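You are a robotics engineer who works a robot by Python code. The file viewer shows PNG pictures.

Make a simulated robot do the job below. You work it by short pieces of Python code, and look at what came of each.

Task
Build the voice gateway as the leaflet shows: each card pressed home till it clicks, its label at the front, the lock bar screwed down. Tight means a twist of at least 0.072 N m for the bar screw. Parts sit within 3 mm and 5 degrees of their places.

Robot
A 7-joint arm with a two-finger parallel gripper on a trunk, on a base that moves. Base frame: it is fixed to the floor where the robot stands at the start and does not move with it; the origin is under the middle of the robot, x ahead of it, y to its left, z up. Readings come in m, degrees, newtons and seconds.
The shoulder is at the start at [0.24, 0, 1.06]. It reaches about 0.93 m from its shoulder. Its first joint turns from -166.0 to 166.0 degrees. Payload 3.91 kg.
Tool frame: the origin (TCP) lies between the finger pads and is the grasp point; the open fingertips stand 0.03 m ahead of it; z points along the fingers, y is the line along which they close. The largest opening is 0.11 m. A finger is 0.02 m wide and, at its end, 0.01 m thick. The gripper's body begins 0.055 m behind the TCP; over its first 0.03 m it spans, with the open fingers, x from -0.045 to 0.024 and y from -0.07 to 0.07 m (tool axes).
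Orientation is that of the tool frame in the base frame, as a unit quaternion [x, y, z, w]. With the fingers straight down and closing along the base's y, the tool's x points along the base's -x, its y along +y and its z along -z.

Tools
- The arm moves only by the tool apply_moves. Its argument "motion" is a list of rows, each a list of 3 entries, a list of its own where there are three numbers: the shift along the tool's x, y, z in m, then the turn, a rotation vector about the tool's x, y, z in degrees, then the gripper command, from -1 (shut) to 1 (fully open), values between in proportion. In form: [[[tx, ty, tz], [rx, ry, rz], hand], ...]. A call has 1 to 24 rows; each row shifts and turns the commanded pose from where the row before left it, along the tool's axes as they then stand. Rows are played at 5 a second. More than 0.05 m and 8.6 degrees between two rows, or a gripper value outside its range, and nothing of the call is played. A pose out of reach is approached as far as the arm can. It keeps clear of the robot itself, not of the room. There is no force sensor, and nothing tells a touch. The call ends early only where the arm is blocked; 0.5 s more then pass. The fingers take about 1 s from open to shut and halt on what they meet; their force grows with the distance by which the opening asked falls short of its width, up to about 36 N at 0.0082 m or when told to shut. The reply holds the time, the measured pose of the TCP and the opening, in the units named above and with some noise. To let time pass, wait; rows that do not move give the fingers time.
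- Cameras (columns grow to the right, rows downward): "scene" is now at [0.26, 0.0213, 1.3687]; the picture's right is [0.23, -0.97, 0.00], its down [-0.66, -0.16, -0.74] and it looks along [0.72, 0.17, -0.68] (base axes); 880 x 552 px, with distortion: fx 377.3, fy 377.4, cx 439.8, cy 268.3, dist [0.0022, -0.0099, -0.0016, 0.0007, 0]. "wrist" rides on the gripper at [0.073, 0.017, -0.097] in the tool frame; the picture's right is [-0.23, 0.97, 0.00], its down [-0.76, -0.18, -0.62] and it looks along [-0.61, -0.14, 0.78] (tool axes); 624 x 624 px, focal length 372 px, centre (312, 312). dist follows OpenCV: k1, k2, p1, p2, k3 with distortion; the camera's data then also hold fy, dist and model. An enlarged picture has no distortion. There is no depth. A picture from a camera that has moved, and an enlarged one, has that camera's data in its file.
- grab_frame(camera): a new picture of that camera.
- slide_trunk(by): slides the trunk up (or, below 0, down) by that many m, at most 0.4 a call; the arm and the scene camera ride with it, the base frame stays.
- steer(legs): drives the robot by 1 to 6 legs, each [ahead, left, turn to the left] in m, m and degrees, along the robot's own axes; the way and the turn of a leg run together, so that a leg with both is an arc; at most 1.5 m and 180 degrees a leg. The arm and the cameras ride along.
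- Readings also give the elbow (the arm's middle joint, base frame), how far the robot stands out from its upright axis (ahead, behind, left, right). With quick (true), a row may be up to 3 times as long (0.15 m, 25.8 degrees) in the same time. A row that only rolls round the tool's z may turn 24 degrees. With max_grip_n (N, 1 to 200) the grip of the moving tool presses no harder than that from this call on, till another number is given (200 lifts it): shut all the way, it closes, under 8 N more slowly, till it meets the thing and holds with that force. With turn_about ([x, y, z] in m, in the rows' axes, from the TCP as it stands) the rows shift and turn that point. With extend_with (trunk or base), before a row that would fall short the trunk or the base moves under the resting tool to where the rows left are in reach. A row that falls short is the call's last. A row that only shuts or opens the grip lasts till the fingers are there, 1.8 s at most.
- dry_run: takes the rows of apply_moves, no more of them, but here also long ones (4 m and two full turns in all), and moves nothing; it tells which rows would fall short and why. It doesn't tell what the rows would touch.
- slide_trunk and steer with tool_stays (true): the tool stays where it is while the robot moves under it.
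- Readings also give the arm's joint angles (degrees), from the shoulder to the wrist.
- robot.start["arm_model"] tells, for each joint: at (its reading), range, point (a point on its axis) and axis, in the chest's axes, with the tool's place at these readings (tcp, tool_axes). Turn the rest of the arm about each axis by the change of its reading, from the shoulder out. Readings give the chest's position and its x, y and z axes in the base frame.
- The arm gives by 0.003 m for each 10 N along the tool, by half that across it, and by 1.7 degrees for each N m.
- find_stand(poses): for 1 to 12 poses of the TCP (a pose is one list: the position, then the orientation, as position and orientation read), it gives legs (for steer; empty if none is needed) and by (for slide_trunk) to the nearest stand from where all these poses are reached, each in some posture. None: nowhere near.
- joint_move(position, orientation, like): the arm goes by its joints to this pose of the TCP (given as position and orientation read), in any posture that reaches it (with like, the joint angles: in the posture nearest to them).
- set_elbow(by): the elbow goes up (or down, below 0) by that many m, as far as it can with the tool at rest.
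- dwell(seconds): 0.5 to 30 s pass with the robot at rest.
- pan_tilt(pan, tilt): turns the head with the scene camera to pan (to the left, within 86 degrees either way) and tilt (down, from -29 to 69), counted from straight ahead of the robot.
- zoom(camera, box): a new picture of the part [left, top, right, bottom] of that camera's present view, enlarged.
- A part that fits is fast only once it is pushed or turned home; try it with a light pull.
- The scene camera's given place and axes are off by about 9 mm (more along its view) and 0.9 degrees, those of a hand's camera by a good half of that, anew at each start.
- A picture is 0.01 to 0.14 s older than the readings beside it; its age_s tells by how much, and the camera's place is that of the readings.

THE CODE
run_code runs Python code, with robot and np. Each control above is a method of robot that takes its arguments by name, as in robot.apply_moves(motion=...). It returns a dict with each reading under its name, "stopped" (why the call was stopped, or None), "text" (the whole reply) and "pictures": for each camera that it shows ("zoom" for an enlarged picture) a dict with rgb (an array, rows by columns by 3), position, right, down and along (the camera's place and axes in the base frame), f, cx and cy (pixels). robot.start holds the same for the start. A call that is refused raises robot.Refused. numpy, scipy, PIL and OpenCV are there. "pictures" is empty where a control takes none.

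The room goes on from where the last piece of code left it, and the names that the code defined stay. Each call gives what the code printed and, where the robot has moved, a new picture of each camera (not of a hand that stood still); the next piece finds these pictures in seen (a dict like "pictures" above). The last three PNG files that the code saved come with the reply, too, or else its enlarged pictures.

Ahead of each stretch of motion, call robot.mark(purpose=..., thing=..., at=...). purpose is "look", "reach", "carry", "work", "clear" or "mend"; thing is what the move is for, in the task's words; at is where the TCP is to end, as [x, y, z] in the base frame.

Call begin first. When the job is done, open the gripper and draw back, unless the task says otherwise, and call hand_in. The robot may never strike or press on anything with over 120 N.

Request:
begin()

```text
The code runs in /workdir/runs/start0.
t: 0.0
position: [0.1575, 0.3452, 1.0774]
orientation: [-0.001, 1.0, 0.0, 0.0]
gripper_width: 0.1099
joint angles: [-35.7, 112.0, -64.7, 120.3, -58.0, 98.8, -16.5]
elbow: [0.4872, 0.2159, 1.2084]
trunk travel left (down, up): [-0.575, 0.107]
robot x, y, heading: [0.0002, -0.0009, -0.1]
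stands out: [0.551, 0.34, 0.416, 0.34]
chest position: [0.1401, -0.0012, 1.0597]
chest axes: [[1.0, 0.0, 0.0], [0.0, 1.0, 0.0], [0.0, 0.0, 1.0]]
head pan, tilt: [13.3, 42.7]
at 0 s; pictures: scene, wrist
```

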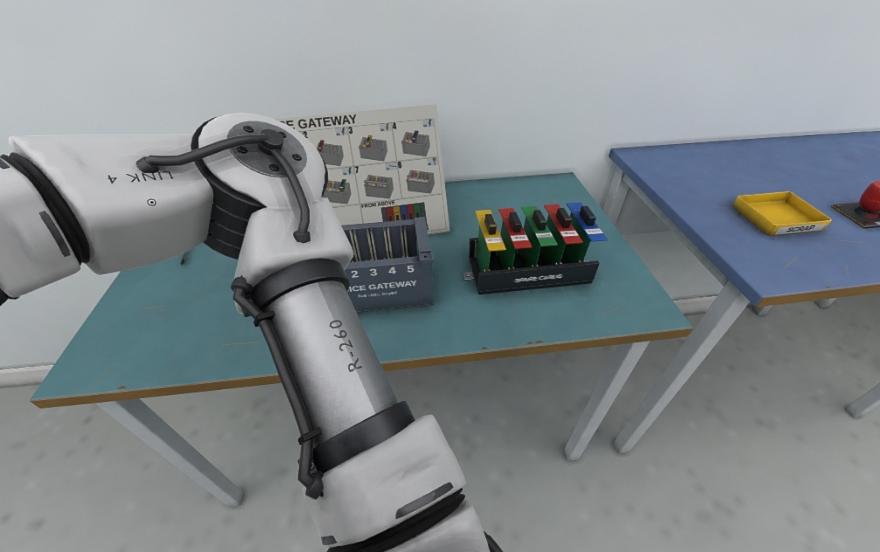

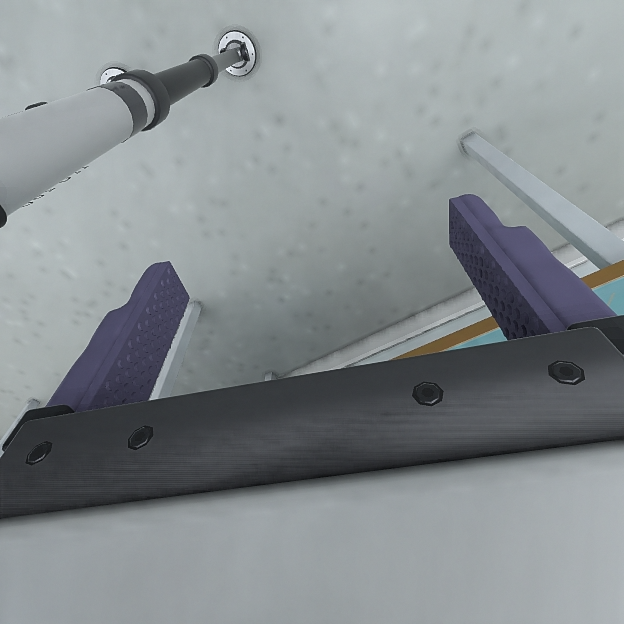

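```python
import json
print({k:v for k,v in robot.start.items() if k not in('pictures',)})
from PIL import Image
r=robot.zoom(camera='scene',box=[290,95,470,245]); Image.fromarray(r['pictures']['zoom']['rgb']).save('a.png')
print({k:v for k,v in r['pictures']['zoom'].items() if k!='rgb'}, r['pictures']['zoom']['rgb'].shape)
r=robot.zoom(camera='scene',box=[450,180,630,310]); Image.fromarray(r['pictures']['zoom']['rgb']).save('b.png')
r=robot.zoom(camera='scene',box=[320,200,470,320]); Image.fromarray(r['pictures']['zoom']['rgb']).save('c.png')
```

```text
{'stopped': None, 'text': 't: 0.0\nposition: [0.1575, 0.3452, 1.0774]\norientation: [-0.001, 1.0, 0.0, 0.0]\ngripper_width: 0.1099\njoint angles: [-35.7, 112.0, -64.7, 120.3, -58.0, 98.8, -16.5]\nelbow: [0.4872, 0.2159, 1.2084]\ntrunk travel left (down, up): [-0.575, 0.107]\nrobot x, y, heading: [0.0002, -0.0009, -0.1]\nstands out: [0.551, 0.34, 0.416, 0.34]\nchest position: [0.1401, -0.0012, 1.0597]\nchest axes: [[1.0, 0.0, 0.0], [0.0, 1.0, 0.0], [0.0, 0.0, 1.0]]\nhead pan, tilt: [13.3, 42.7]', 't': 0.0, 'position': [0.1575, 0.3452, 1.0774], 'orientation': [-0.001, 1.0, 0.0, 0.0], 'gripper_width': 0.1099, 'joint angles': [-35.7, 112.0, -64.7, 120.3, -58.0, 98.8, -16.5], 'elbow': [0.4872, 0.2159, 1.2084], 'trunk travel left (down, up)': [-0.575, 0.107], 'robot x, y, heading': [0.0002, -0.0009, -0.1], 'stands out': [0.551, 0.34, 0.416, 0.34], 'chest position': [0.1401, -0.0012, 1.0597], 'chest axes': [[1.0, 0.0, 0.0], [0.0, 1.0, 0.0], [0.0, 0.0, 1.0]], 'head pan, tilt': [13.3, 42.7], 'arm_model': {'at': [-35.7, 112.0, -64.66, 120.3, -58.0, 98.82, -16.48], 'range': [[-164.0, 164.0], [-66.0, 124.0], [-147.0, 147.0], [2.0, 147.0], [-164.0, 164.0], [-115.0, 115.0], [-172.0, 172.0]], 'point': [[0.1, 0.0, 0.1], [0.1, 0.0, 0.0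], [0.1813, 0.0584, 0.0405], [0.3479, 0.2174, 0.1489], [0.2499, 0.2775, 0.185], [0.018, 0.346, 0.2226], [0.0179, 0.346, 0.1526]], 'axis': [[0.0, 0.0, -1.0], [0.5835, -0.8121, 0.0], [0.753, 0.541, 0.3746], [-0.0253, -0.5451, 0.838], [-0.9476, 0.28, 0.1535], [-0.2833, -0.959, 0.0001], [-0.0002, 0.0, -1.0]], 'slides': [False, False, False, False, False, False, False], 'tcp': [0.0179, 0.346, 0.0176], 'tool_axes': [[-1.0, -0.0004, 0.0002], [-0.0004, 1.0, 0.0], [-0.0002, 0.0, -1.0]]}}
{'position': array([0.26  , 0.0213, 1.3687]), 'right': array([ 0.2299, -0.9732,  0.    ]), 'down': array([-0.6598, -0.1558, -0.7351]), 'along': array([ 0.7154,  0.169 , -0.678 ]), 'f': 1381.7, 'cx': 659.1, 'cy': 633.4, 'age_s': 0.078} (548, 880, 3)
at 0 s; pictures: a.png, b.png, c.png
```

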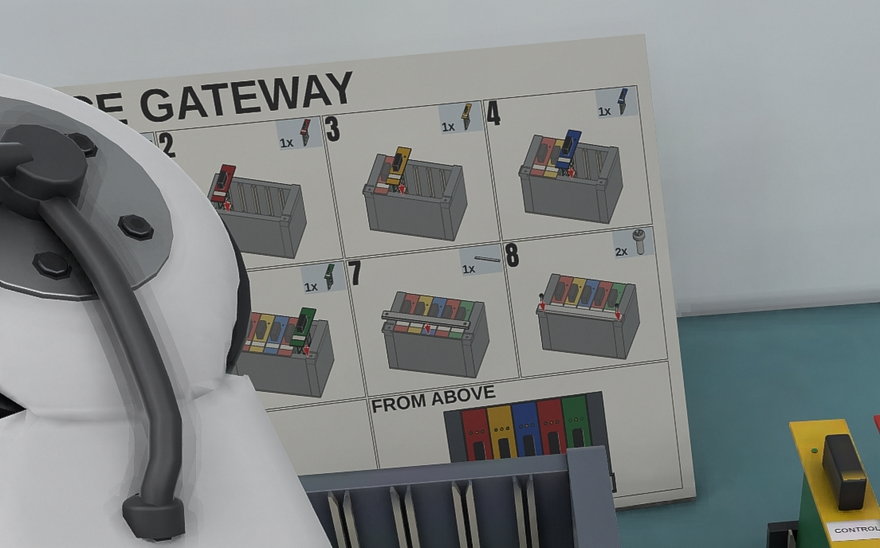

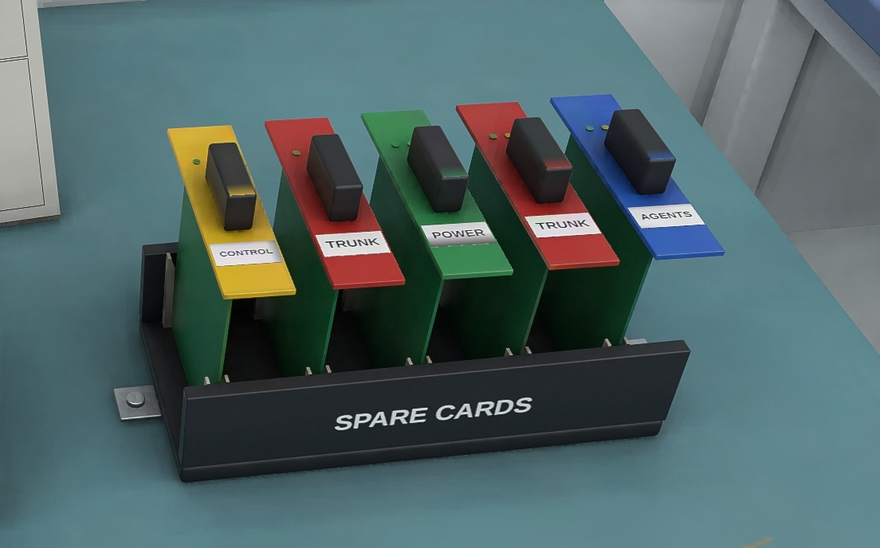

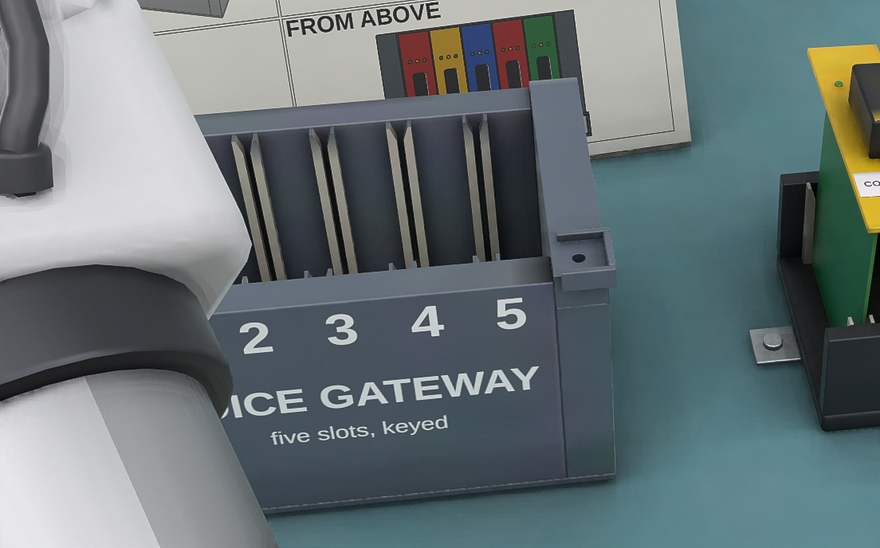

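```python
import cv2, time
from scipy.spatial.transform import Rotation as Rot
np.set_printoptions(precision=4,suppress=True,linewidth=160)
def ray(P,u,v):
    f=P['f']; fy=P.get('fy',f)
    x=(u-P['cx'])/f; y=(v-P['cy'])/fy
    if P.get('dist') is not None and np.any(np.array(P['dist'])!=0):
        K=np.array([[f,0,P['cx']],[0,fy,P['cy']],[0,0,1.]])
        x,y=cv2.undistortPoints(np.array([[[u,v]]],float),K,np.array(P['dist'],float))[0,0]
    d=np.array(P['along'])+x*np.array(P['right'])+y*np.array(P['down'])
    return np.array(P['position'],float),d/np.linalg.norm(d)
def onz(P,u,v,z):
    o,d=ray(P,u,v); return o+d*(z-o[2])/d[2]
def proj(P,X):
    d=np.array(X)-np.array(P['position']); z=d@np.array(P['along'])
    x=d@np.array(P['right'])/z; y=d@np.array(P['down'])/z
    if P.get('dist') is not None:
        k1,k2,p1,p2,k3=P['dist']; r2=x*x+y*y; s=1+k1*r2+k2*r2**2+k3*r2**3
        x,y=x*s+2*p1*x*y+p2*(r2+2*x*x), y*s+p1*(r2+2*y*y)+2*p2*x*y
    return np.array([P['cx']+P['f']*x,P['cy']+P.get('fy',P['f'])*y])
def tri(obs):
    A=np.zeros((3,3));b=np.zeros(3)
    for P,u,v in obs:
        o,d=ray(P,u,v);M=np.eye(3)-np.outer(d,d);A+=M;b+=M@o
    X=np.linalg.solve(A,b)
    return X,[np.round(proj(P,X)-[u,v],1) for P,u,v in obs]
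S0=robot.start['pictures']['scene'];W0=robot.start['pictures']['wrist']
print({k:v for k,v in S0.items() if k!='rgb'});print({k:v for k,v in W0.items() if k!='rgb'})
for n,(u,v) in dict(legR=(573,460),legL=(235,505)).items(): print(n,onz(S0,u,v,0))
for z in (0.7,0.75,0.8):
    print(z,[onz(S0,u,v,z)[:2] for u,v in [(31,402),(692,329),(573,172),(433,304),(478,293),(593,283)]])
r=robot.zoom(camera='scene',box=[130,220,250,300]); Image.fromarray(r['pictures']['zoom']['rgb']).save('a.png')
r=robot.zoom(camera='scene',box=[700,150,880,270]); Image.fromarray(r['pictures']['zoom']['rgb']).save('b.png')
```

```text
{'position': array([0.26  , 0.0213, 1.3687]), 'right': array([ 0.2299, -0.9732,  0.    ]), 'down': array([-0.6598, -0.1558, -0.7351]), 'along': array([ 0.7154,  0.169 , -0.678 ]), 'f': 377.3, 'cx': 439.8, 'cy': 268.3, 'fy': 377.4, 'dist': array([ 0.0022, -0.0099, -0.0016,  0.0007,  0.    ]), 'model': 'radial', 'age_s': 0.078}
{'position': array([0.0846, 0.3624, 1.174 ]), 'right': array([ 0.2257,  0.9742, -0.0003]), 'down': array([ 0.7622, -0.1764,  0.6228]), 'along': array([ 0.6067, -0.1408, -0.7824]), 'f': 372.2, 'cx': 312.0, 'cy': 312.0, 'age_s': 0.085}
legR [ 0.8589 -0.3094  0.    ]
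legL [0.4668 0.7429 0.    ]
0.7 [array([0.4172, 0.8614]), array([ 0.8998, -0.4041]), array([ 1.5736, -0.1617]), array([0.8404, 0.175 ]), array([0.9005, 0.0768]), array([ 1.0006, -0.1981])]
0.75 [array([0.4055, 0.7986]), array([ 0.8519, -0.3722]), array([ 1.4754, -0.148 ]), array([0.797 , 0.1635]), array([0.8526, 0.0727]), array([ 0.9452, -0.1817])]
0.8 [array([0.3937, 0.7358]), array([ 0.8041, -0.3404]), array([ 1.3772, -0.1343]), array([0.7536, 0.152 ]), array([0.8047, 0.0685]), array([ 0.8898, -0.1653])]
at 0 s; pictures: a.png, b.png
```

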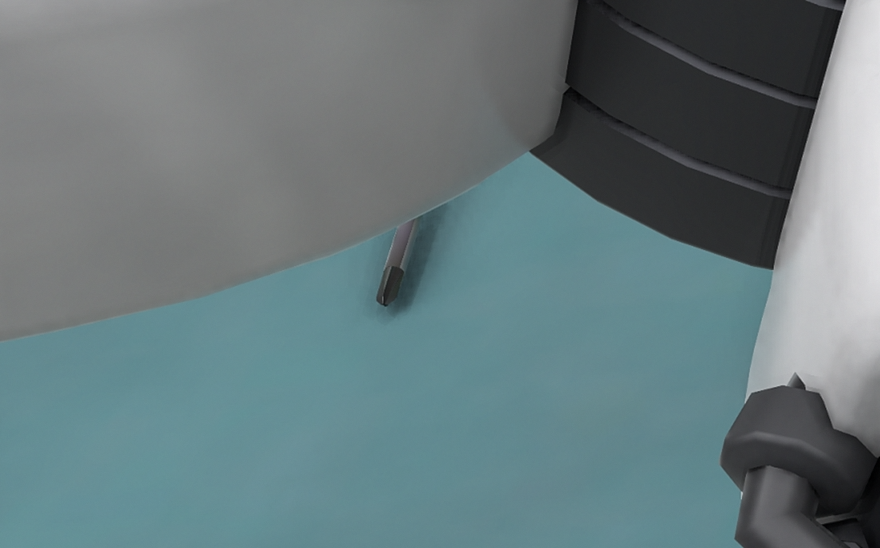

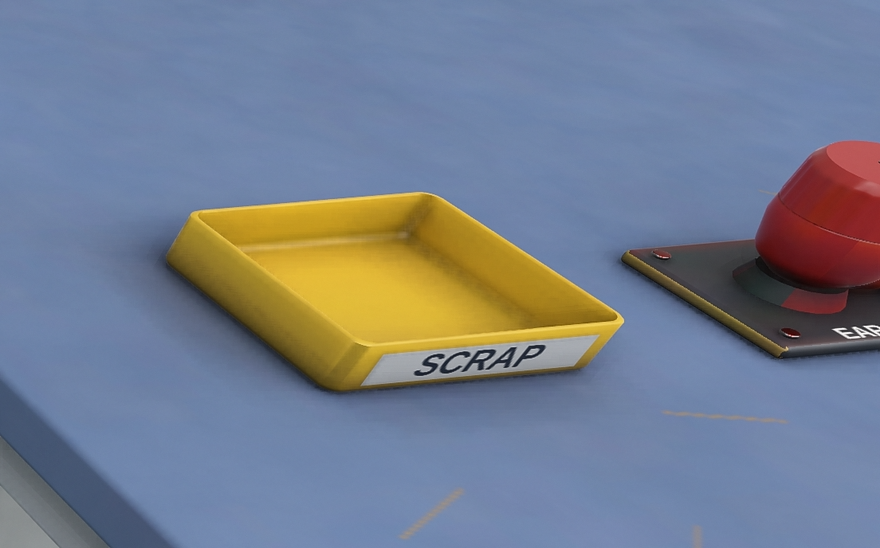

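```python
def Rdown(yaw):  # fingers down, hand camera on the near side of heading yaw
    return Rot.from_euler('z',yaw,degrees=True)*Rot.from_quat([0,1,0,0])
class St: pass
st=St(); st.p=np.array(robot.start['position']); st.R=Rot.from_quat(robot.start['orientation']); st.g=1.0; st.last=robot.start
def gw(w): return float(np.clip(w/0.11*2-1,-1,1))
def rows_for(wps,p=None,R=None,g=None,step=0.045,astep=8.0):
    p=st.p.copy() if p is None else p; R=st.R if R is None else R; g=st.g if g is None else g
    rows=[]
    for w in wps:
        p1=np.array(w['p'],float) if w.get('p') is not None else p; R1=w.get('R') if w.get('R') is not None else R; g1=w.get('g',g)
        rv=(R.inv()*R1).as_rotvec(); ang=np.degrees(np.linalg.norm(rv))
        n=max(w.get('n',1),int(np.ceil(np.linalg.norm(p1-p)/w.get('step',step)-1e-9)),int(np.ceil(ang/w.get('astep',astep)-1e-9)))
        d=(p1-p)/n; Rc=R
        for i in range(n):
            gi=g1 if w.get('gnow') else g+(g1-g)*(i+1)/n
            rows.append([[float(x) for x in Rc.inv().apply(d)],[float(x) for x in np.degrees(rv/n)],float(gi)])
            Rc=Rc*Rot.from_rotvec(rv/n)
        p,R,g=p1,R1,g1
    return rows,p,R,g
def show(r):
    R=Rot.from_quat(r['orientation'])
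    print('t',r['t'],'pos',r['position'],'err mm',np.round((np.array(r['position'])-st.p)*1000,1),'rot err',np.round(np.degrees((R*st.R.inv()).as_rotvec()),2),'w',r['gripper_width'],'stop',r['stopped'])
    print('  joints',r['joint angles'],'elbow',r['elbow'],'base',r['robot x, y, heading'],'chest z',r['chest position'][2])
def sync(r):
    st.p=np.array(r['position']); st.R=Rot.from_quat(r['orientation']); st.last=r
def go(wps,**kw):
    rows,p,R,g=rows_for(wps)
    for i in range(0,len(rows),24):
        r=robot.apply_moves(motion=rows[i:i+24],**kw); st.last=r
        if r['stopped']: 
            print('STOPPED',r['text']); sync(r); st.g=rows[min(i+23,len(rows)-1)][2]; return r
    st.p,st.R,st.g=p,R,g
    show(r); return r
def dry(wps):
    rows,p,R,g=rows_for([dict(w,step=9,astep=170,n=1) for w in wps])
    r=robot.dry_run(motion=rows); print(r['text']); return r
def arc():
    c=np.array([0.24,0]); out=[]
    for k in range(1,17):
        s=k/16; a=np.radians(103.4+(-25-103.4)*s); rad=0.355+0.0*s
        out.append(dict(p=[c[0]+rad*np.cos(a),c[1]+rad*np.sin(a),1.0774-0.02*s],R=Rdown(0),step=0.05))
    return out
r=dry(arc()); print({k:v for k,v in r.items() if k not in('text','pictures')})
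```

```text
every row is in reach
{'stopped': None, 'every row is in reach': ''}
at 0 s; pictures: scene, wrist
```

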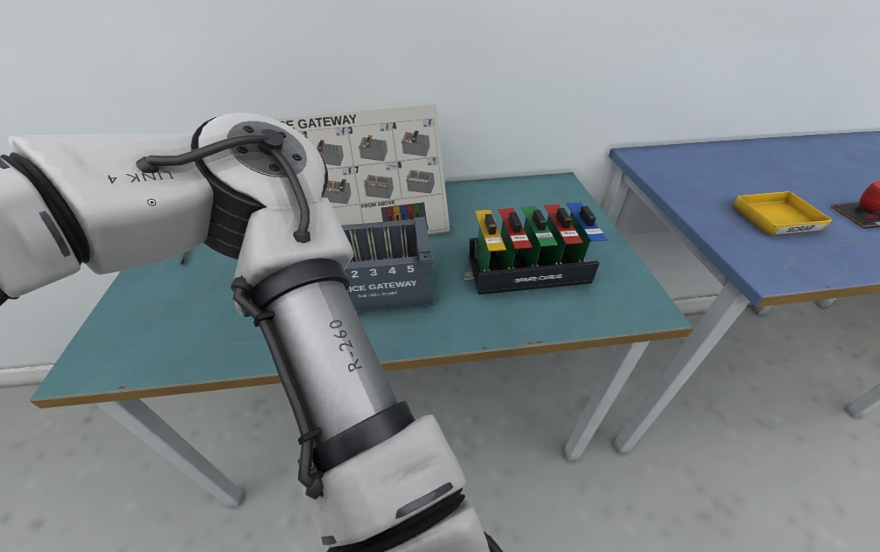

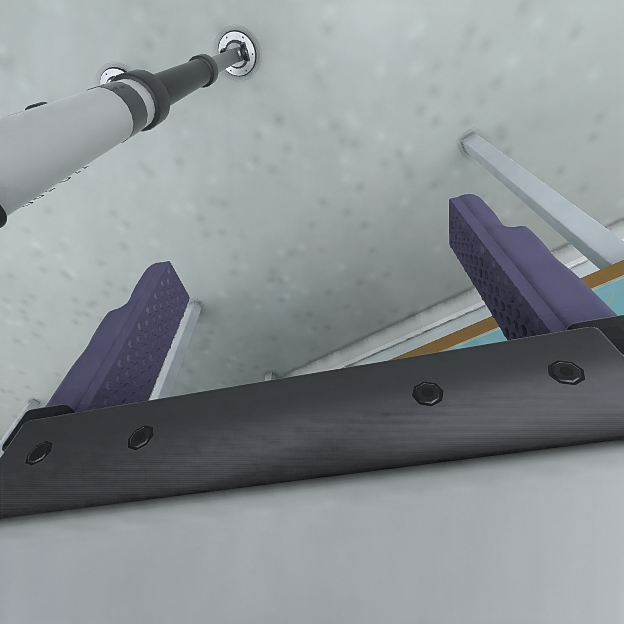

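```python
def arc():
    c=np.array([0.24,0]); out=[]
    for k in range(1,19):
        s=k/18; a=np.radians(103.4+(-30-103.4)*s); rad=0.355
        out.append(dict(p=[c[0]+rad*np.cos(a),c[1]+rad*np.sin(a),1.0774-0.06*s],R=Rdown(0),step=0.05,g=1+(gw(0.04)-1)*s))
    return out
robot.mark(purpose='reach',thing='red TRUNK card',at=arc()[-1]['p'])
r=go(arc()); print(r['text'])
```

```text
t 4.2 pos [0.5465, -0.1778, 1.016] err mm [-0.9 -0.3 -1.4] rot err [ 0.34 -0.11  0.  ] w 0.0401 stop None
  joints [96.5, 103.1, -69.2, 126.2, -66.8, 98.0, -146.1] elbow [0.2341, -0.3494, 1.1528] base [0.0002, -0.0009, -0.1] chest z 1.0628
t: 4.2
position: [0.5465, -0.1778, 1.016]
orientation: [0.0, 1.0, 0.003, 0.001]
gripper_width: 0.0401
joint angles: [96.5, 103.1, -69.2, 126.2, -66.8, 98.0, -146.1]
elbow: [0.2341, -0.3494, 1.1528]
joints allow a turn about the tool's z of: [50.0, -30.0]
trunk travel left (down, up): [-0.575, 0.107]
robot x, y, heading: [0.0002, -0.0009, -0.1]
stands out: [0.597, 0.34, 0.34, 0.424]
chest position: [0.1405, 0.0017, 1.0628]
chest axes: [[1.0, 0.0001, -0.0005], [-0.0001, 1.0, 0.0], [0.0005, 0.0, 1.0]]
head pan, tilt: [13.3, 42.7]
at 4 s; pictures: scene, wrist
```

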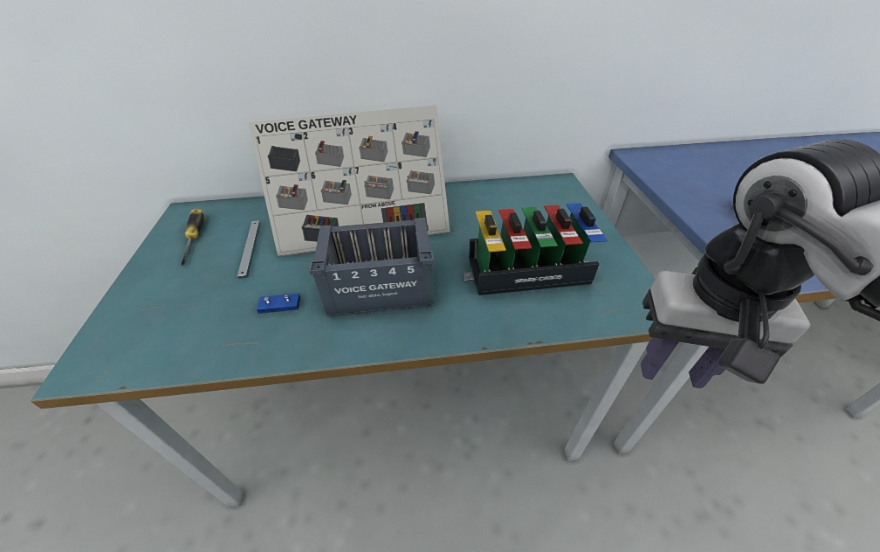

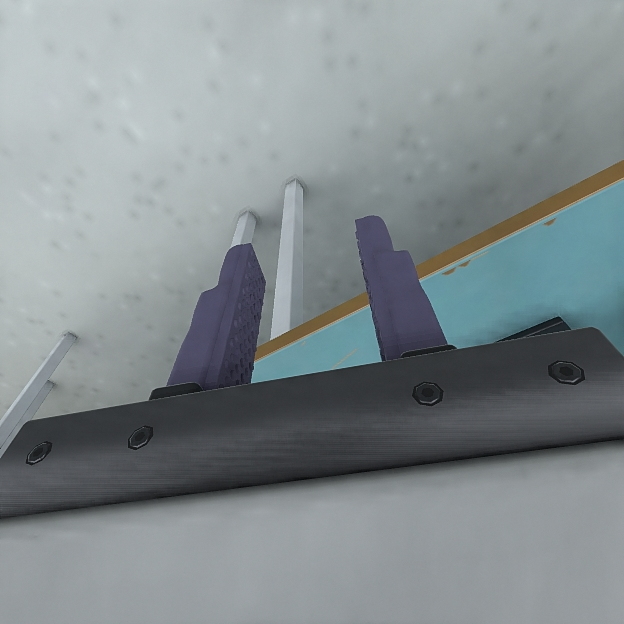

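```python
S1=seen['scene'];W1=seen['wrist']
def Z(box,name=None,cam='scene'):
    P=robot.zoom(camera=cam,box=[int(b) for b in box])['pictures']['zoom']
    if name: Image.fromarray(P['rgb']).save(name)
    return P
Z([245,100,365,180],'a.png');Z([260,165,380,260],'b.png');Z([345,150,455,240],'c.png')
```

```text
at 4 s; pictures: a.png, b.png, c.png
```

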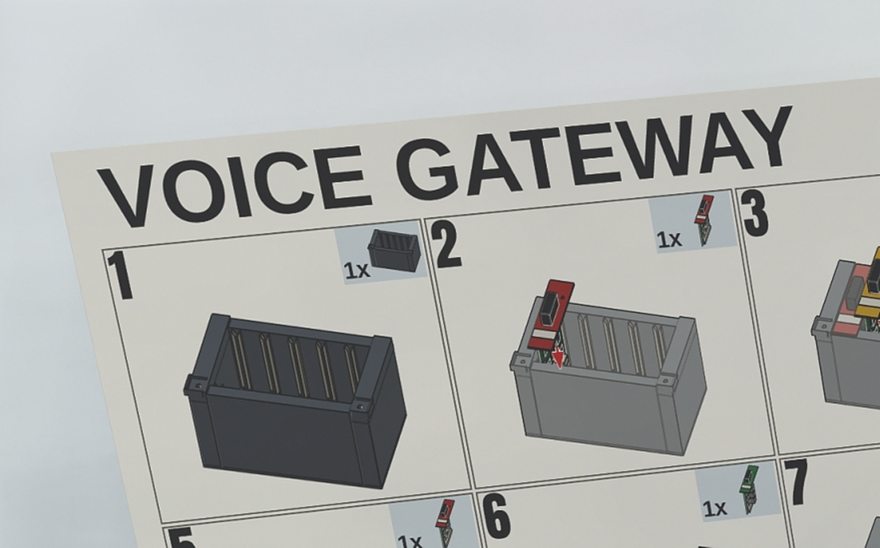

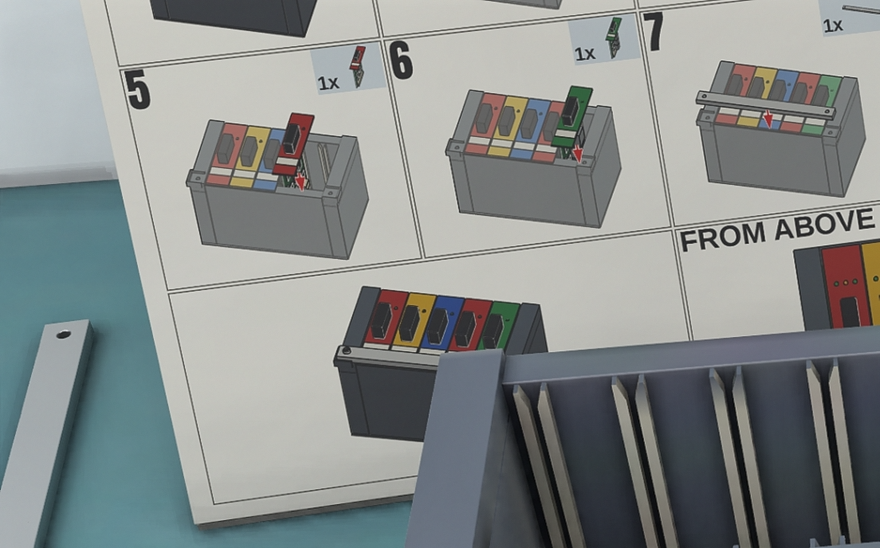

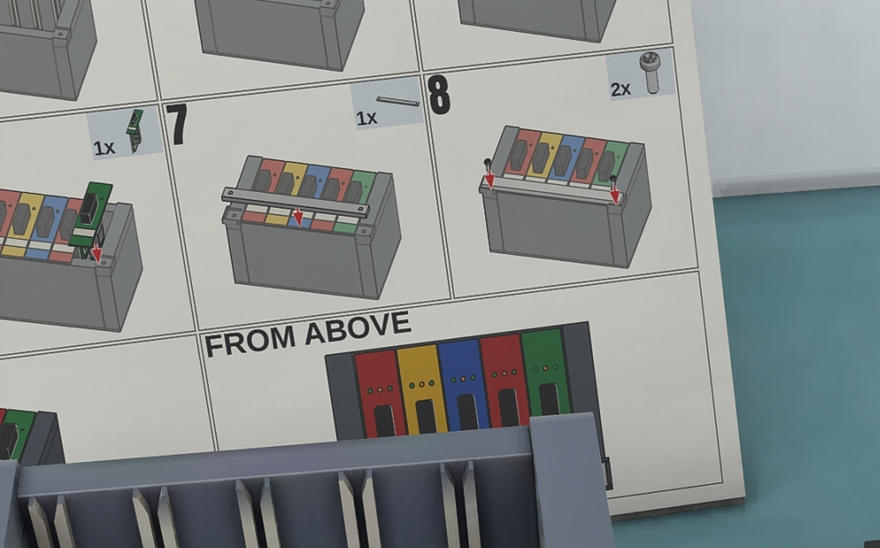

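```python
G1=Z([295,215,455,320],'a.png');B1=Z([160,200,310,320],'b.png');C1=Z([455,195,625,300],'c.png')
```

```text
at 4 s; pictures: a.png, b.png, c.png
```

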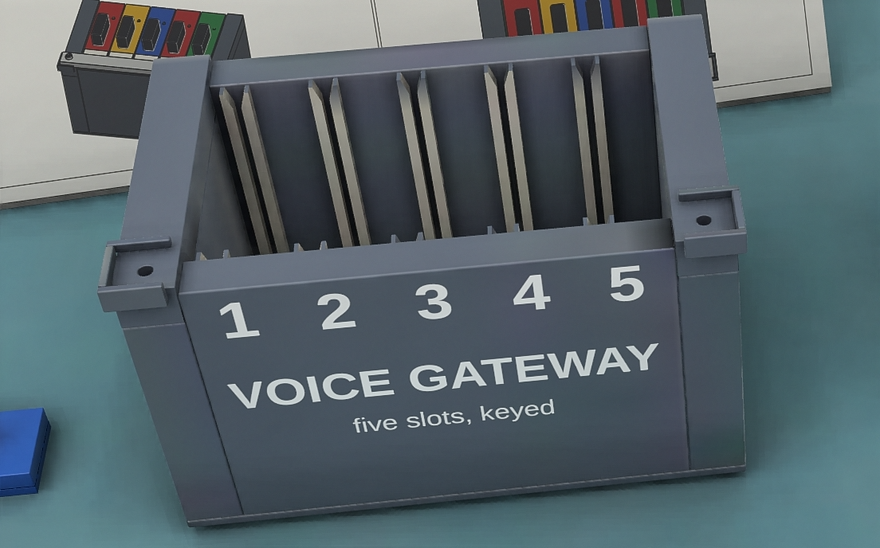

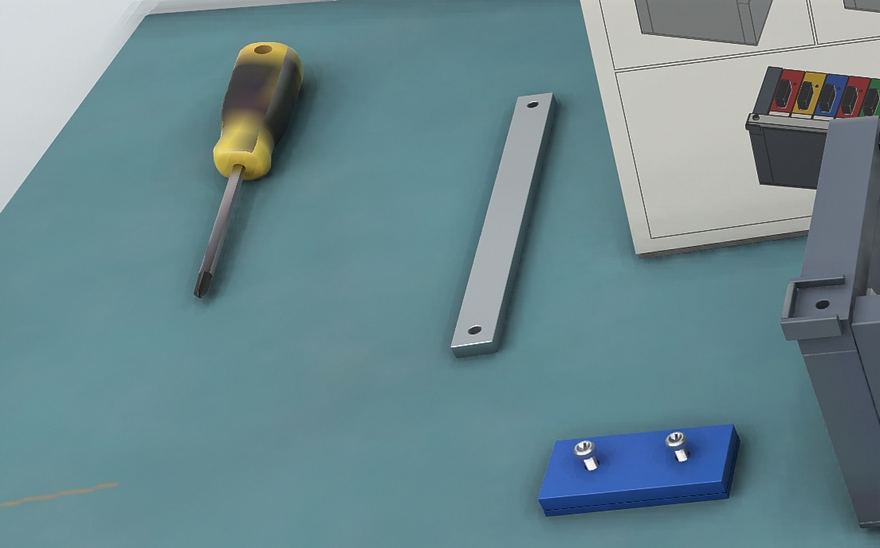

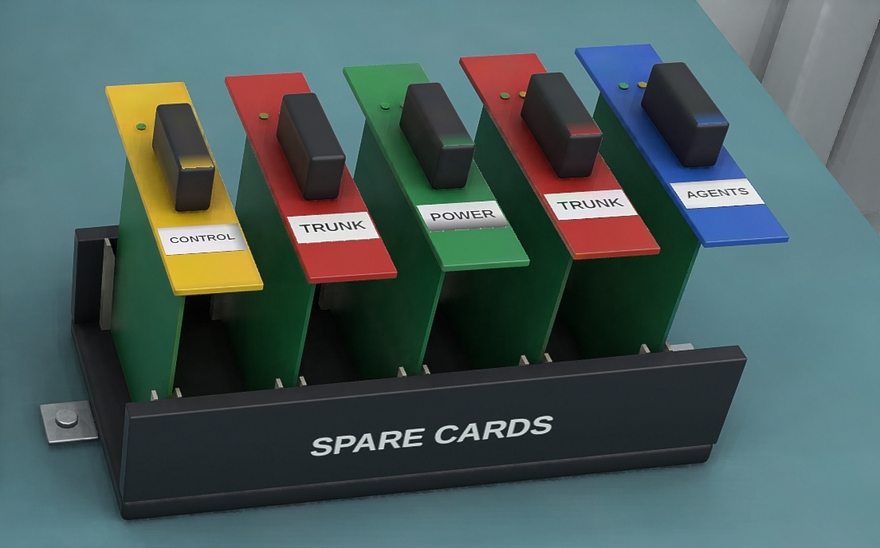

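```python
print(tri([(S1,485,349),(W1,550,222)])); print(tri([(S1,533,343),(W1,456,267)])); print(tri([(S1,478,293),(W1,560,318)]))
X,_=tri([(S1,485,349),(W1,550,222)]); zt=X[2]
a=onz(S1,31,402,zt);b=onz(S1,650,333,zt); print(a,b,np.degrees(np.arctan2((b-a)[0],-(b-a)[1])))
th=np.arctan2((b-a)[0],-(b-a)[1]); n=np.array([np.cos(th),np.sin(th),0]); l=np.array([-n[1],n[0],0])
def nl(X): return np.array([X@n,X@l,X[2]])
print('edge',nl(a),nl(b))
for k,(P,u,v) in dict(gFL=(G1,188,526),gFR=(G1,745,472),hFL=(C1,123,518),hFR=(C1,708,460),barN=(B1,475,354),barF=(B1,536,103),sdtip=(B1,200,303),sdend=(B1,268,70),blk=(B1,637,507),leafL=(B1,638,258),tabBL=(S1,170,203),tabBR=(S1,573,172)).items(): print(k,nl(onz(P,u,v,zt)))
```

```text
(array([0.6848, 0.0345, 0.7757]), [array([0. , 1.5]), array([0.9, 2.7])])
(array([ 0.7223, -0.0533,  0.7698]), [array([-0. ,  2.2]), array([1.2, 3.6])])
(array([0.829 , 0.0713, 0.7684]), [array([-0.5,  2.3]), array([0.7, 4.1])])
[0.3999 0.7679 0.7757] [ 0.7993 -0.2739  0.7757] 20.97625621007007
edge [0.6483 0.5738 0.7757] [ 0.6483 -0.5419  0.7757]
gFL [0.7778 0.089  0.7757]
gFR [ 0.7765 -0.1306  0.7757]
hFL [ 0.7943 -0.2314  0.7757]
hFR [ 0.7942 -0.4874  0.7757]
barN [0.917  0.2877 0.7757]
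barF [1.1325 0.3046 0.7757]
sdtip [0.975  0.4366 0.7757]
sdend [1.189  0.4717 0.7757]
blk [0.8034 0.1902 0.7757]
leafL [0.9813 0.2205 0.7757]
tabBL [1.2637 0.5697 0.7757]
tabBR [ 1.2815 -0.6423  0.7757]
at 4 s; pictures: none, as the robot has not moved
```

```python
def onplane(P,u,v,nv,d0):
    o,d=ray(P,u,v); return o+d*(d0-o@nv)/(d@nv)
print(nl(onplane(G1,738,258,n,0.777)), nl(onz(C1,195,165,0.90)))
robot.mark(purpose='reach',thing='red TRUNK card',at=[float(x) for x in (0.766*n-0.198*l+[0,0,1.016])])
r=robot.steer(legs=[[0.221,0.02,21.1]]); print(r['text']); sync(r)
```

```text
[ 0.777  -0.1295  0.8915] [ 0.8678 -0.2677  0.9   ]
t: 6.1
position: [0.7855, 0.0918, 1.0161]
orientation: [-0.183, 0.983, 0.003, 0.0]
gripper_width: 0.0401
joint angles: [96.3, 103.1, -69.3, 126.2, -66.8, 98.1, -145.9]
elbow: [0.5558, -0.1802, 1.1568]
trunk travel left (down, up): [-0.576, 0.106]
robot x, y, heading: [0.2121, 0.0561, 21.1]
stands out: [0.597, 0.34, 0.34, 0.424]
chest position: [0.3419, 0.1086, 1.0606]
chest axes: [[0.9325, 0.3611, -0.0004], [-0.3611, 0.9325, 0.0], [0.0003, 0.0002, 1.0]]
head pan, tilt: [13.3, 42.7]
at 6 s; pictures: scene, wrist
```

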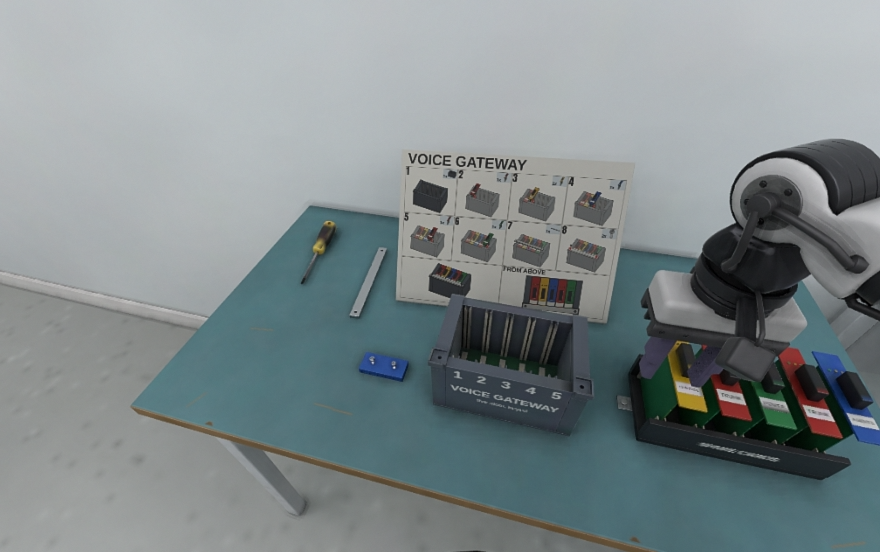

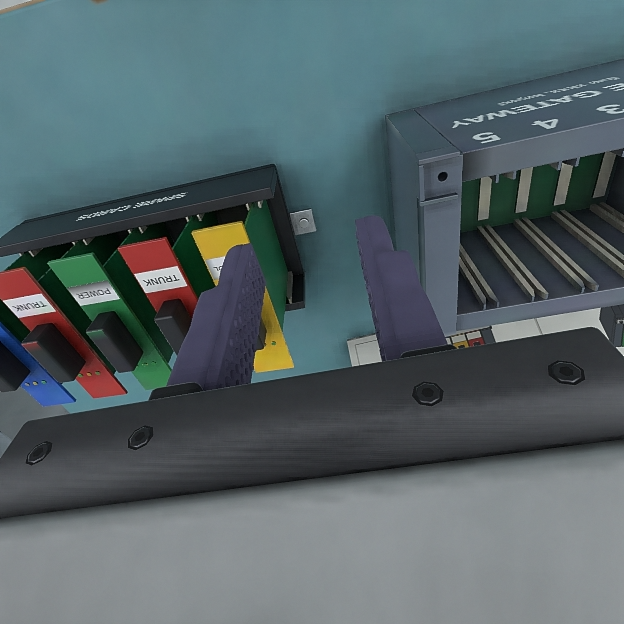

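```python
S2=seen['scene'];W2=seen['wrist']; R2=r
G2=Z([420,285,610,440],'a.png'); WG2=Z([380,90,624,334],'b.png','wrist'); WC2=Z([0,150,320,420],'c.png','wrist')
for P in (G2,WG2,WC2): print({k:v for k,v in P.items() if k!='rgb'},P['rgb'].shape)
```

```text
{'position': array([0.4469, 0.1733, 1.37  ]), 'right': array([ 0.5658, -0.8246, -0.0001]), 'down': array([-0.5593, -0.3837, -0.7348]), 'along': array([ 0.6058,  0.4158, -0.6783]), 'f': 1330.5, 'cx': 174.6, 'cy': -58.9, 'age_s': 0.067} (548, 880, 3)
{'position': array([0.7107, 0.081 , 1.1129]), 'right': array([-0.138 ,  0.9904,  0.0037]), 'down': array([0.776 , 0.1058, 0.6218]), 'along': array([ 0.6155,  0.0887, -0.7831]), 'f': 951.9, 'cx': -173.9, 'cy': 567.7, 'age_s': 0.073} (624, 624, 3)
{'position': array([0.7107, 0.081 , 1.1129]), 'right': array([-0.138 ,  0.9904,  0.0037]), 'down': array([0.776 , 0.1058, 0.6218]), 'along': array([ 0.6155,  0.0887, -0.7831]), 'f': 725.8, 'cx': 608.4, 'cy': 364.6, 'age_s': 0.073} (624, 624, 3)
at 6 s; pictures: a.png, b.png, c.png
```

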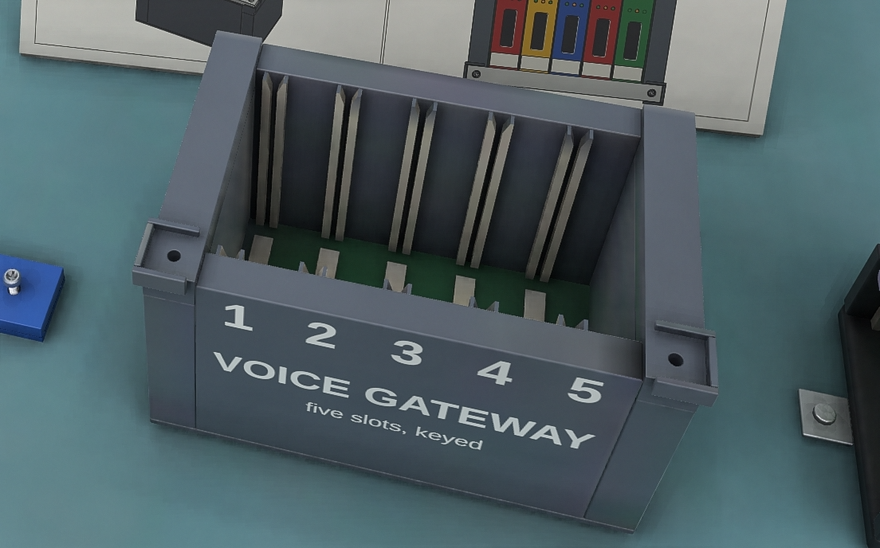

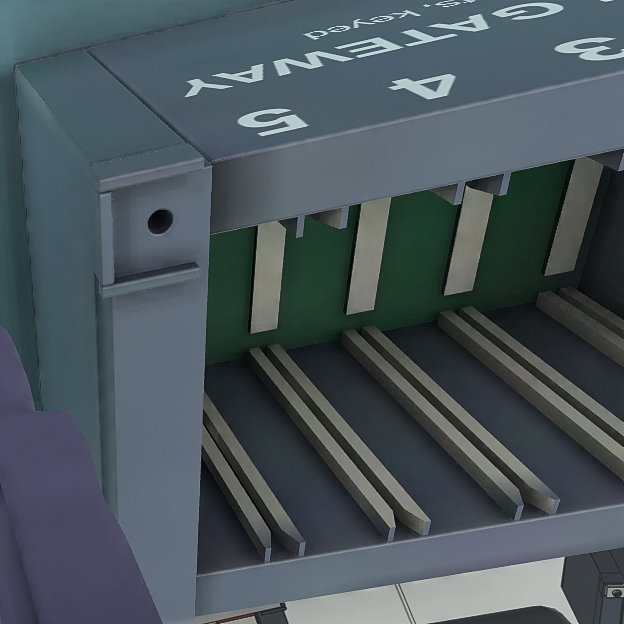

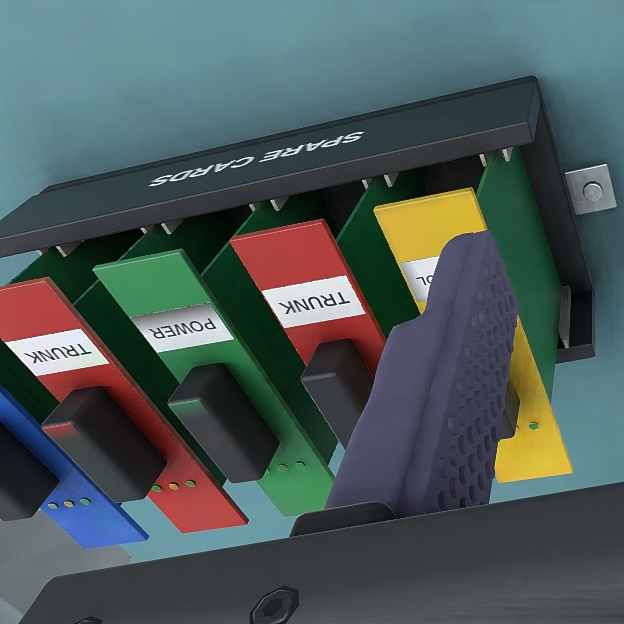

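```python
from PIL import ImageDraw
def patches(items,name,rad=16,sc=5,cols=6):
    W=(2*rad+1)*sc; rows=(len(items)+cols-1)//cols
    out=Image.new('RGB',(W*min(cols,len(items)),W*rows))
    for i,(lab,P,u,v) in enumerate(items):
        M=np.array([[1/sc,0,u-(W-1)/2/sc],[0,1/sc,v-(W-1)/2/sc]])
        im=cv2.warpAffine(P['rgb'],M,(W,W),flags=cv2.INTER_CUBIC|cv2.WARP_INVERSE_MAP).astype(float)
        lo,hi=np.percentile(im,0.5),np.percentile(im,99.5); im=np.clip((im-lo)/(hi-lo+1)*255,0,255).astype(np.uint8)
        im=Image.fromarray(im); d=ImageDraw.Draw(im); c=(W-1)/2
        for a,b in ((-14,-4),(4,14)):
            d.line([(c+a,c),(c+b,c)],fill=(255,0,255)); d.line([(c,c+a),(c,c+b)],fill=(255,0,255))
        d.text((2,2),lab,fill=(0,255,255)); d.rectangle([0,0,W-1,W-1],outline=(0,0,0))
        out.paste(im,((i%cols)*W,(i//cols)*W))
    out.save(name)
C2=Z([610,335,880,490],'b.png')
PIC={'G1':G1,'C1':C1,'B1':B1,'G2':G2,'WG2':WG2,'WC2':WC2,'C2':C2}
OBS={}
OBS['G1']=dict(hL=(145,271),hR=(703,220),gRL=(153,58),gRR=(703,15),gRLi=(210,55),gRRi=(648,20))
OBS['G2']=dict(hL=(174,256),hR=(675,360),gRL=(217,32),gRR=(695,114),gRLi=(263,39),gRRi=(643,106),bolt=(824,413))
OBS['WG2']=dict(hR=(160,221))
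OBS['C1']=dict(c1FL=(175,292),c1FR=(262,286),c1RL=(106,86),c2FL=(310,280),c2FR=(396,273),c3FL=(443,268),c3FR=(528,262),c4FL=(574,256),c4RL=(460,58),c4RR=(534,54),c5RL=(575,49),bolt=(66,416),c4led=(505,96),c3led=(385,105),c5led=(623,86),c1led=(141,126))
OBS['WC2']=dict(c1FL=(473,189),c1FR=(374,209),c1RL=(573,472),c2FL=(321,220),c2FR=(231,239),c3FL=(180,251),c3FR=(94,268),c4FL=(46,280),c4RL=(248,523),c4RR=(183,532),c5RL=(147,540),bolt=(593,191),c4led=(191,484),c3led=(300,465),c5led=(85,502),c1led=(533,425))
def allitems(keys): return [(k+' '+n_,PIC[k],*uv) for k in keys for n_,uv in OBS[k].items()]
patches(allitems(['G1','G2','WG2','C1','WC2']),'a.png',cols=8,rad=14)
for n_ in OBS['C1']:
    X,e=tri([(C1,*OBS['C1'][n_]),(WC2,*OBS['WC2'][n_])]); print(n_,nl(X),e)
```

```text
c1FL [ 0.7725 -0.2363  0.9165] [array([ 1.5, -0.3]), array([ 1.7, -0.4])]
c1FR [ 0.7721 -0.2678  0.9158] [array([-0.2,  0.2]), array([-0.4,  0.2])]
c1RL [ 0.8687 -0.23    0.941 ] [array([ 3.4, -0.4]), array([ 3.7, -0.6])]
c2FL [ 0.7716 -0.2849  0.9167] [array([-1.6,  1. ]), array([-2.1,  1.2])]
c2FR [ 0.7725 -0.3168  0.9149] [array([-3.7,  3. ]), array([-4.8,  3.3])]
c3FL [ 0.7729 -0.3347  0.9147] [array([-3.7,  3.5]), array([-4.9,  3.8])]
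c3FR [ 0.7734 -0.3674  0.9127] [array([-4.6,  5.1]), array([-6.3,  5.5])]
c4FL [ 0.7738 -0.3851  0.9131] [array([-4.5,  5.6]), array([-6.3,  5.9])]
c4RL [ 0.8963 -0.3828  0.9176] [array([-4.7,  9.4]), array([-5.4,  9.4])]
c4RR [ 0.8987 -0.4163  0.9147] [array([-4.4, 10. ]), array([-5.2,  9.9])]
c5RL [ 0.9003 -0.4349  0.9145] [array([-4. , 10.1]), array([-5. ,  9.9])]
bolt [ 0.8346 -0.2158  0.7982] [array([4.8, 0.2]), array([ 4.2, -0.1])]
c4led [ 0.8695 -0.3926  0.9167] [array([-4.5,  8.3]), array([-5.5,  8.5])]
c3led [ 0.8635 -0.3397  0.9223] [array([-4.8,  6.4]), array([-5.4,  6.8])]
c5led [ 0.8715 -0.4439  0.9149] [array([-4.2,  9.6]), array([-5.5,  9.5])]
c1led [ 0.8503 -0.2399  0.9342] [array([ 2.2, -0.5]), array([ 2.4, -0.7])]
at 6 s; pictures: b.png, a.png
```

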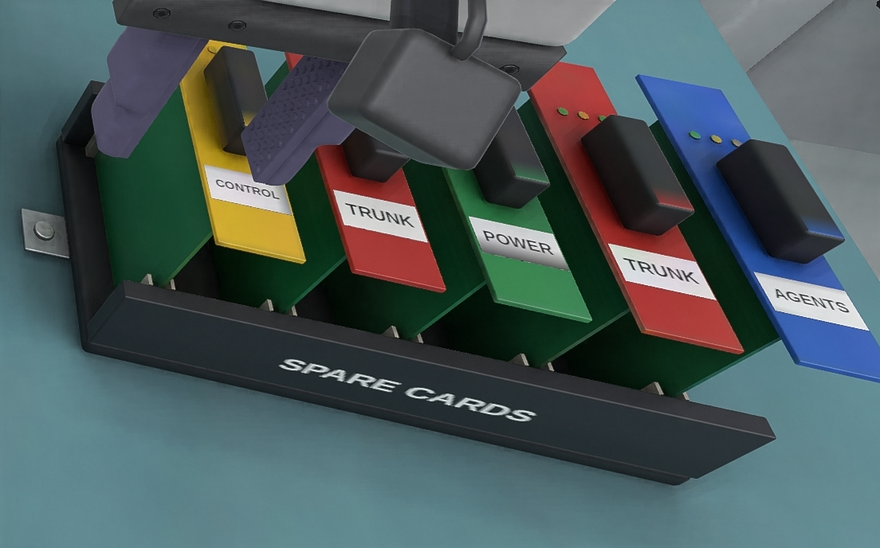

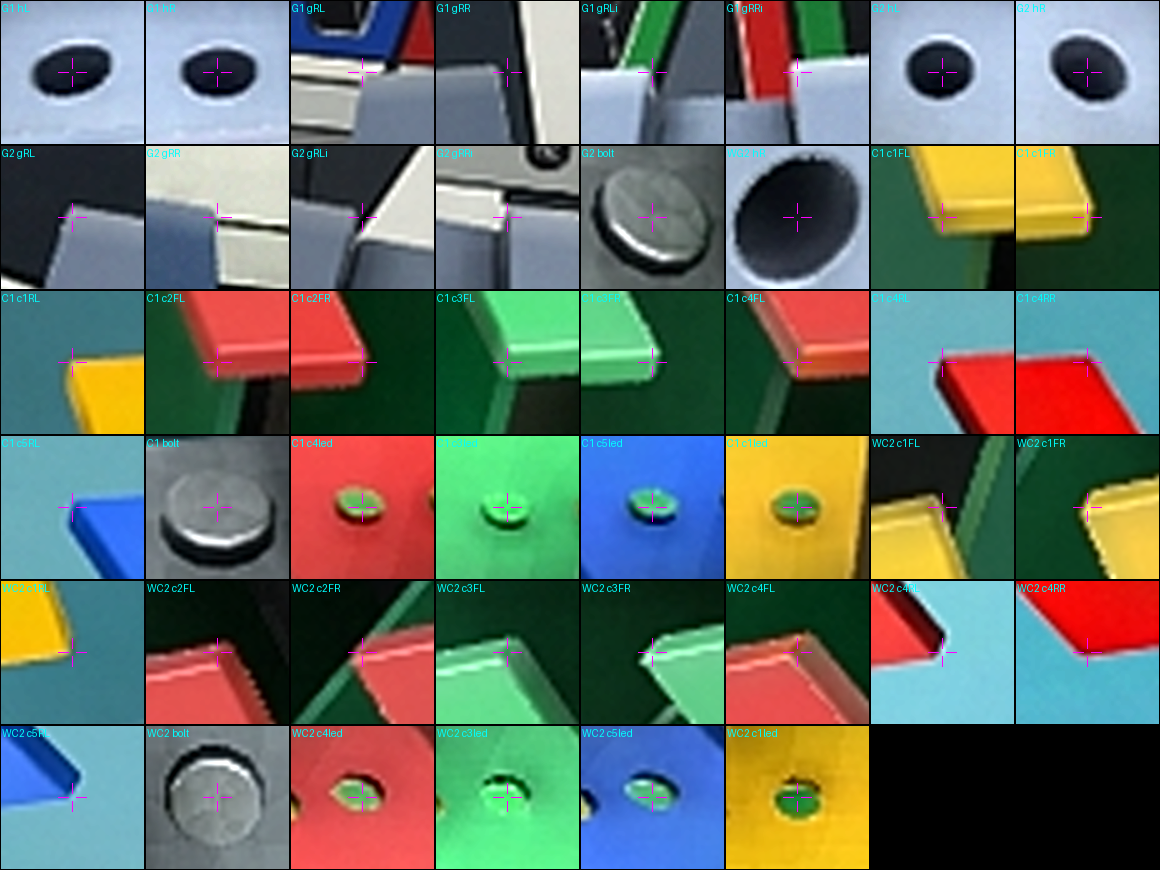

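```python
OBS['C2']=dict(c1FL=(217,245),c1FR=(304,261),c2FL=(353,271),c2FR=(445,289),c3FL=(496,300),c3FR=(590,319),c4FL=(644,331),c4FR=(743,351),c5FL=(799,363),c5RL=(638,75),bolt=(44,229),c4led=(563,111),c5led=(694,135),c1led=(213,49))
def toolT(r): return np.array(r['position']),Rot.from_quat(r['orientation'])
def overlay(P,polys,name,sc=1):
    im=Image.fromarray(P['rgb']); im=im.resize((im.width*sc,im.height*sc),Image.BICUBIC); d=ImageDraw.Draw(im)
    for pl in polys:
        q=[tuple((proj(P,X)+0.5)*sc-0.5) for X in pl]
        if len(q)==1: d.ellipse([q[0][0]-2,q[0][1]-2,q[0][0]+2,q[0][1]+2],outline=(255,0,255))
        else: d.line(q,fill=(255,0,255))
    im.save(name)
def fingers(r):
    p,R=toolT(r); w=r['gripper_width']/2
    return [[p+R.apply(v) for v in [(0.01,s*w,-0.03),(0.01,s*w,0.03),(-0.01,s*w,0.03),(-0.01,s*w,-0.03)]] for s in(-1,1)]
WF2=Z([190,190,430,430],None,'wrist'); overlay(WF2,fingers(R2),'a.png',2)
overlay(W0,fingers(robot.start),'b.png',2)
robot.mark(purpose='look',thing='gateway and cards',at=list(map(float,st.p)))
r=robot.pan_tilt(pan=-8,tilt=54); print(r['text'])
```

```text
t: 7.4
position: [0.7857, 0.0921, 1.0163]
orientation: [-0.183, 0.983, 0.004, 0.0]
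gripper_width: 0.0401
joint angles: [96.3, 103.1, -69.3, 126.2, -66.8, 98.1, -145.9]
elbow: [0.5572, -0.1816, 1.1544]
trunk travel left (down, up): [-0.576, 0.106]
robot x, y, heading: [0.2126, 0.0551, 21.0]
stands out: [0.597, 0.34, 0.34, 0.424]
chest position: [0.3422, 0.1087, 1.0607]
chest axes: [[0.9324, 0.3614, 0.0], [-0.3614, 0.9324, 0.0], [0.0, 0.0, 1.0]]
head pan, tilt: [-8.0, 54.1]
at 7 s; pictures: scene, wrist, a.png, b.png
```

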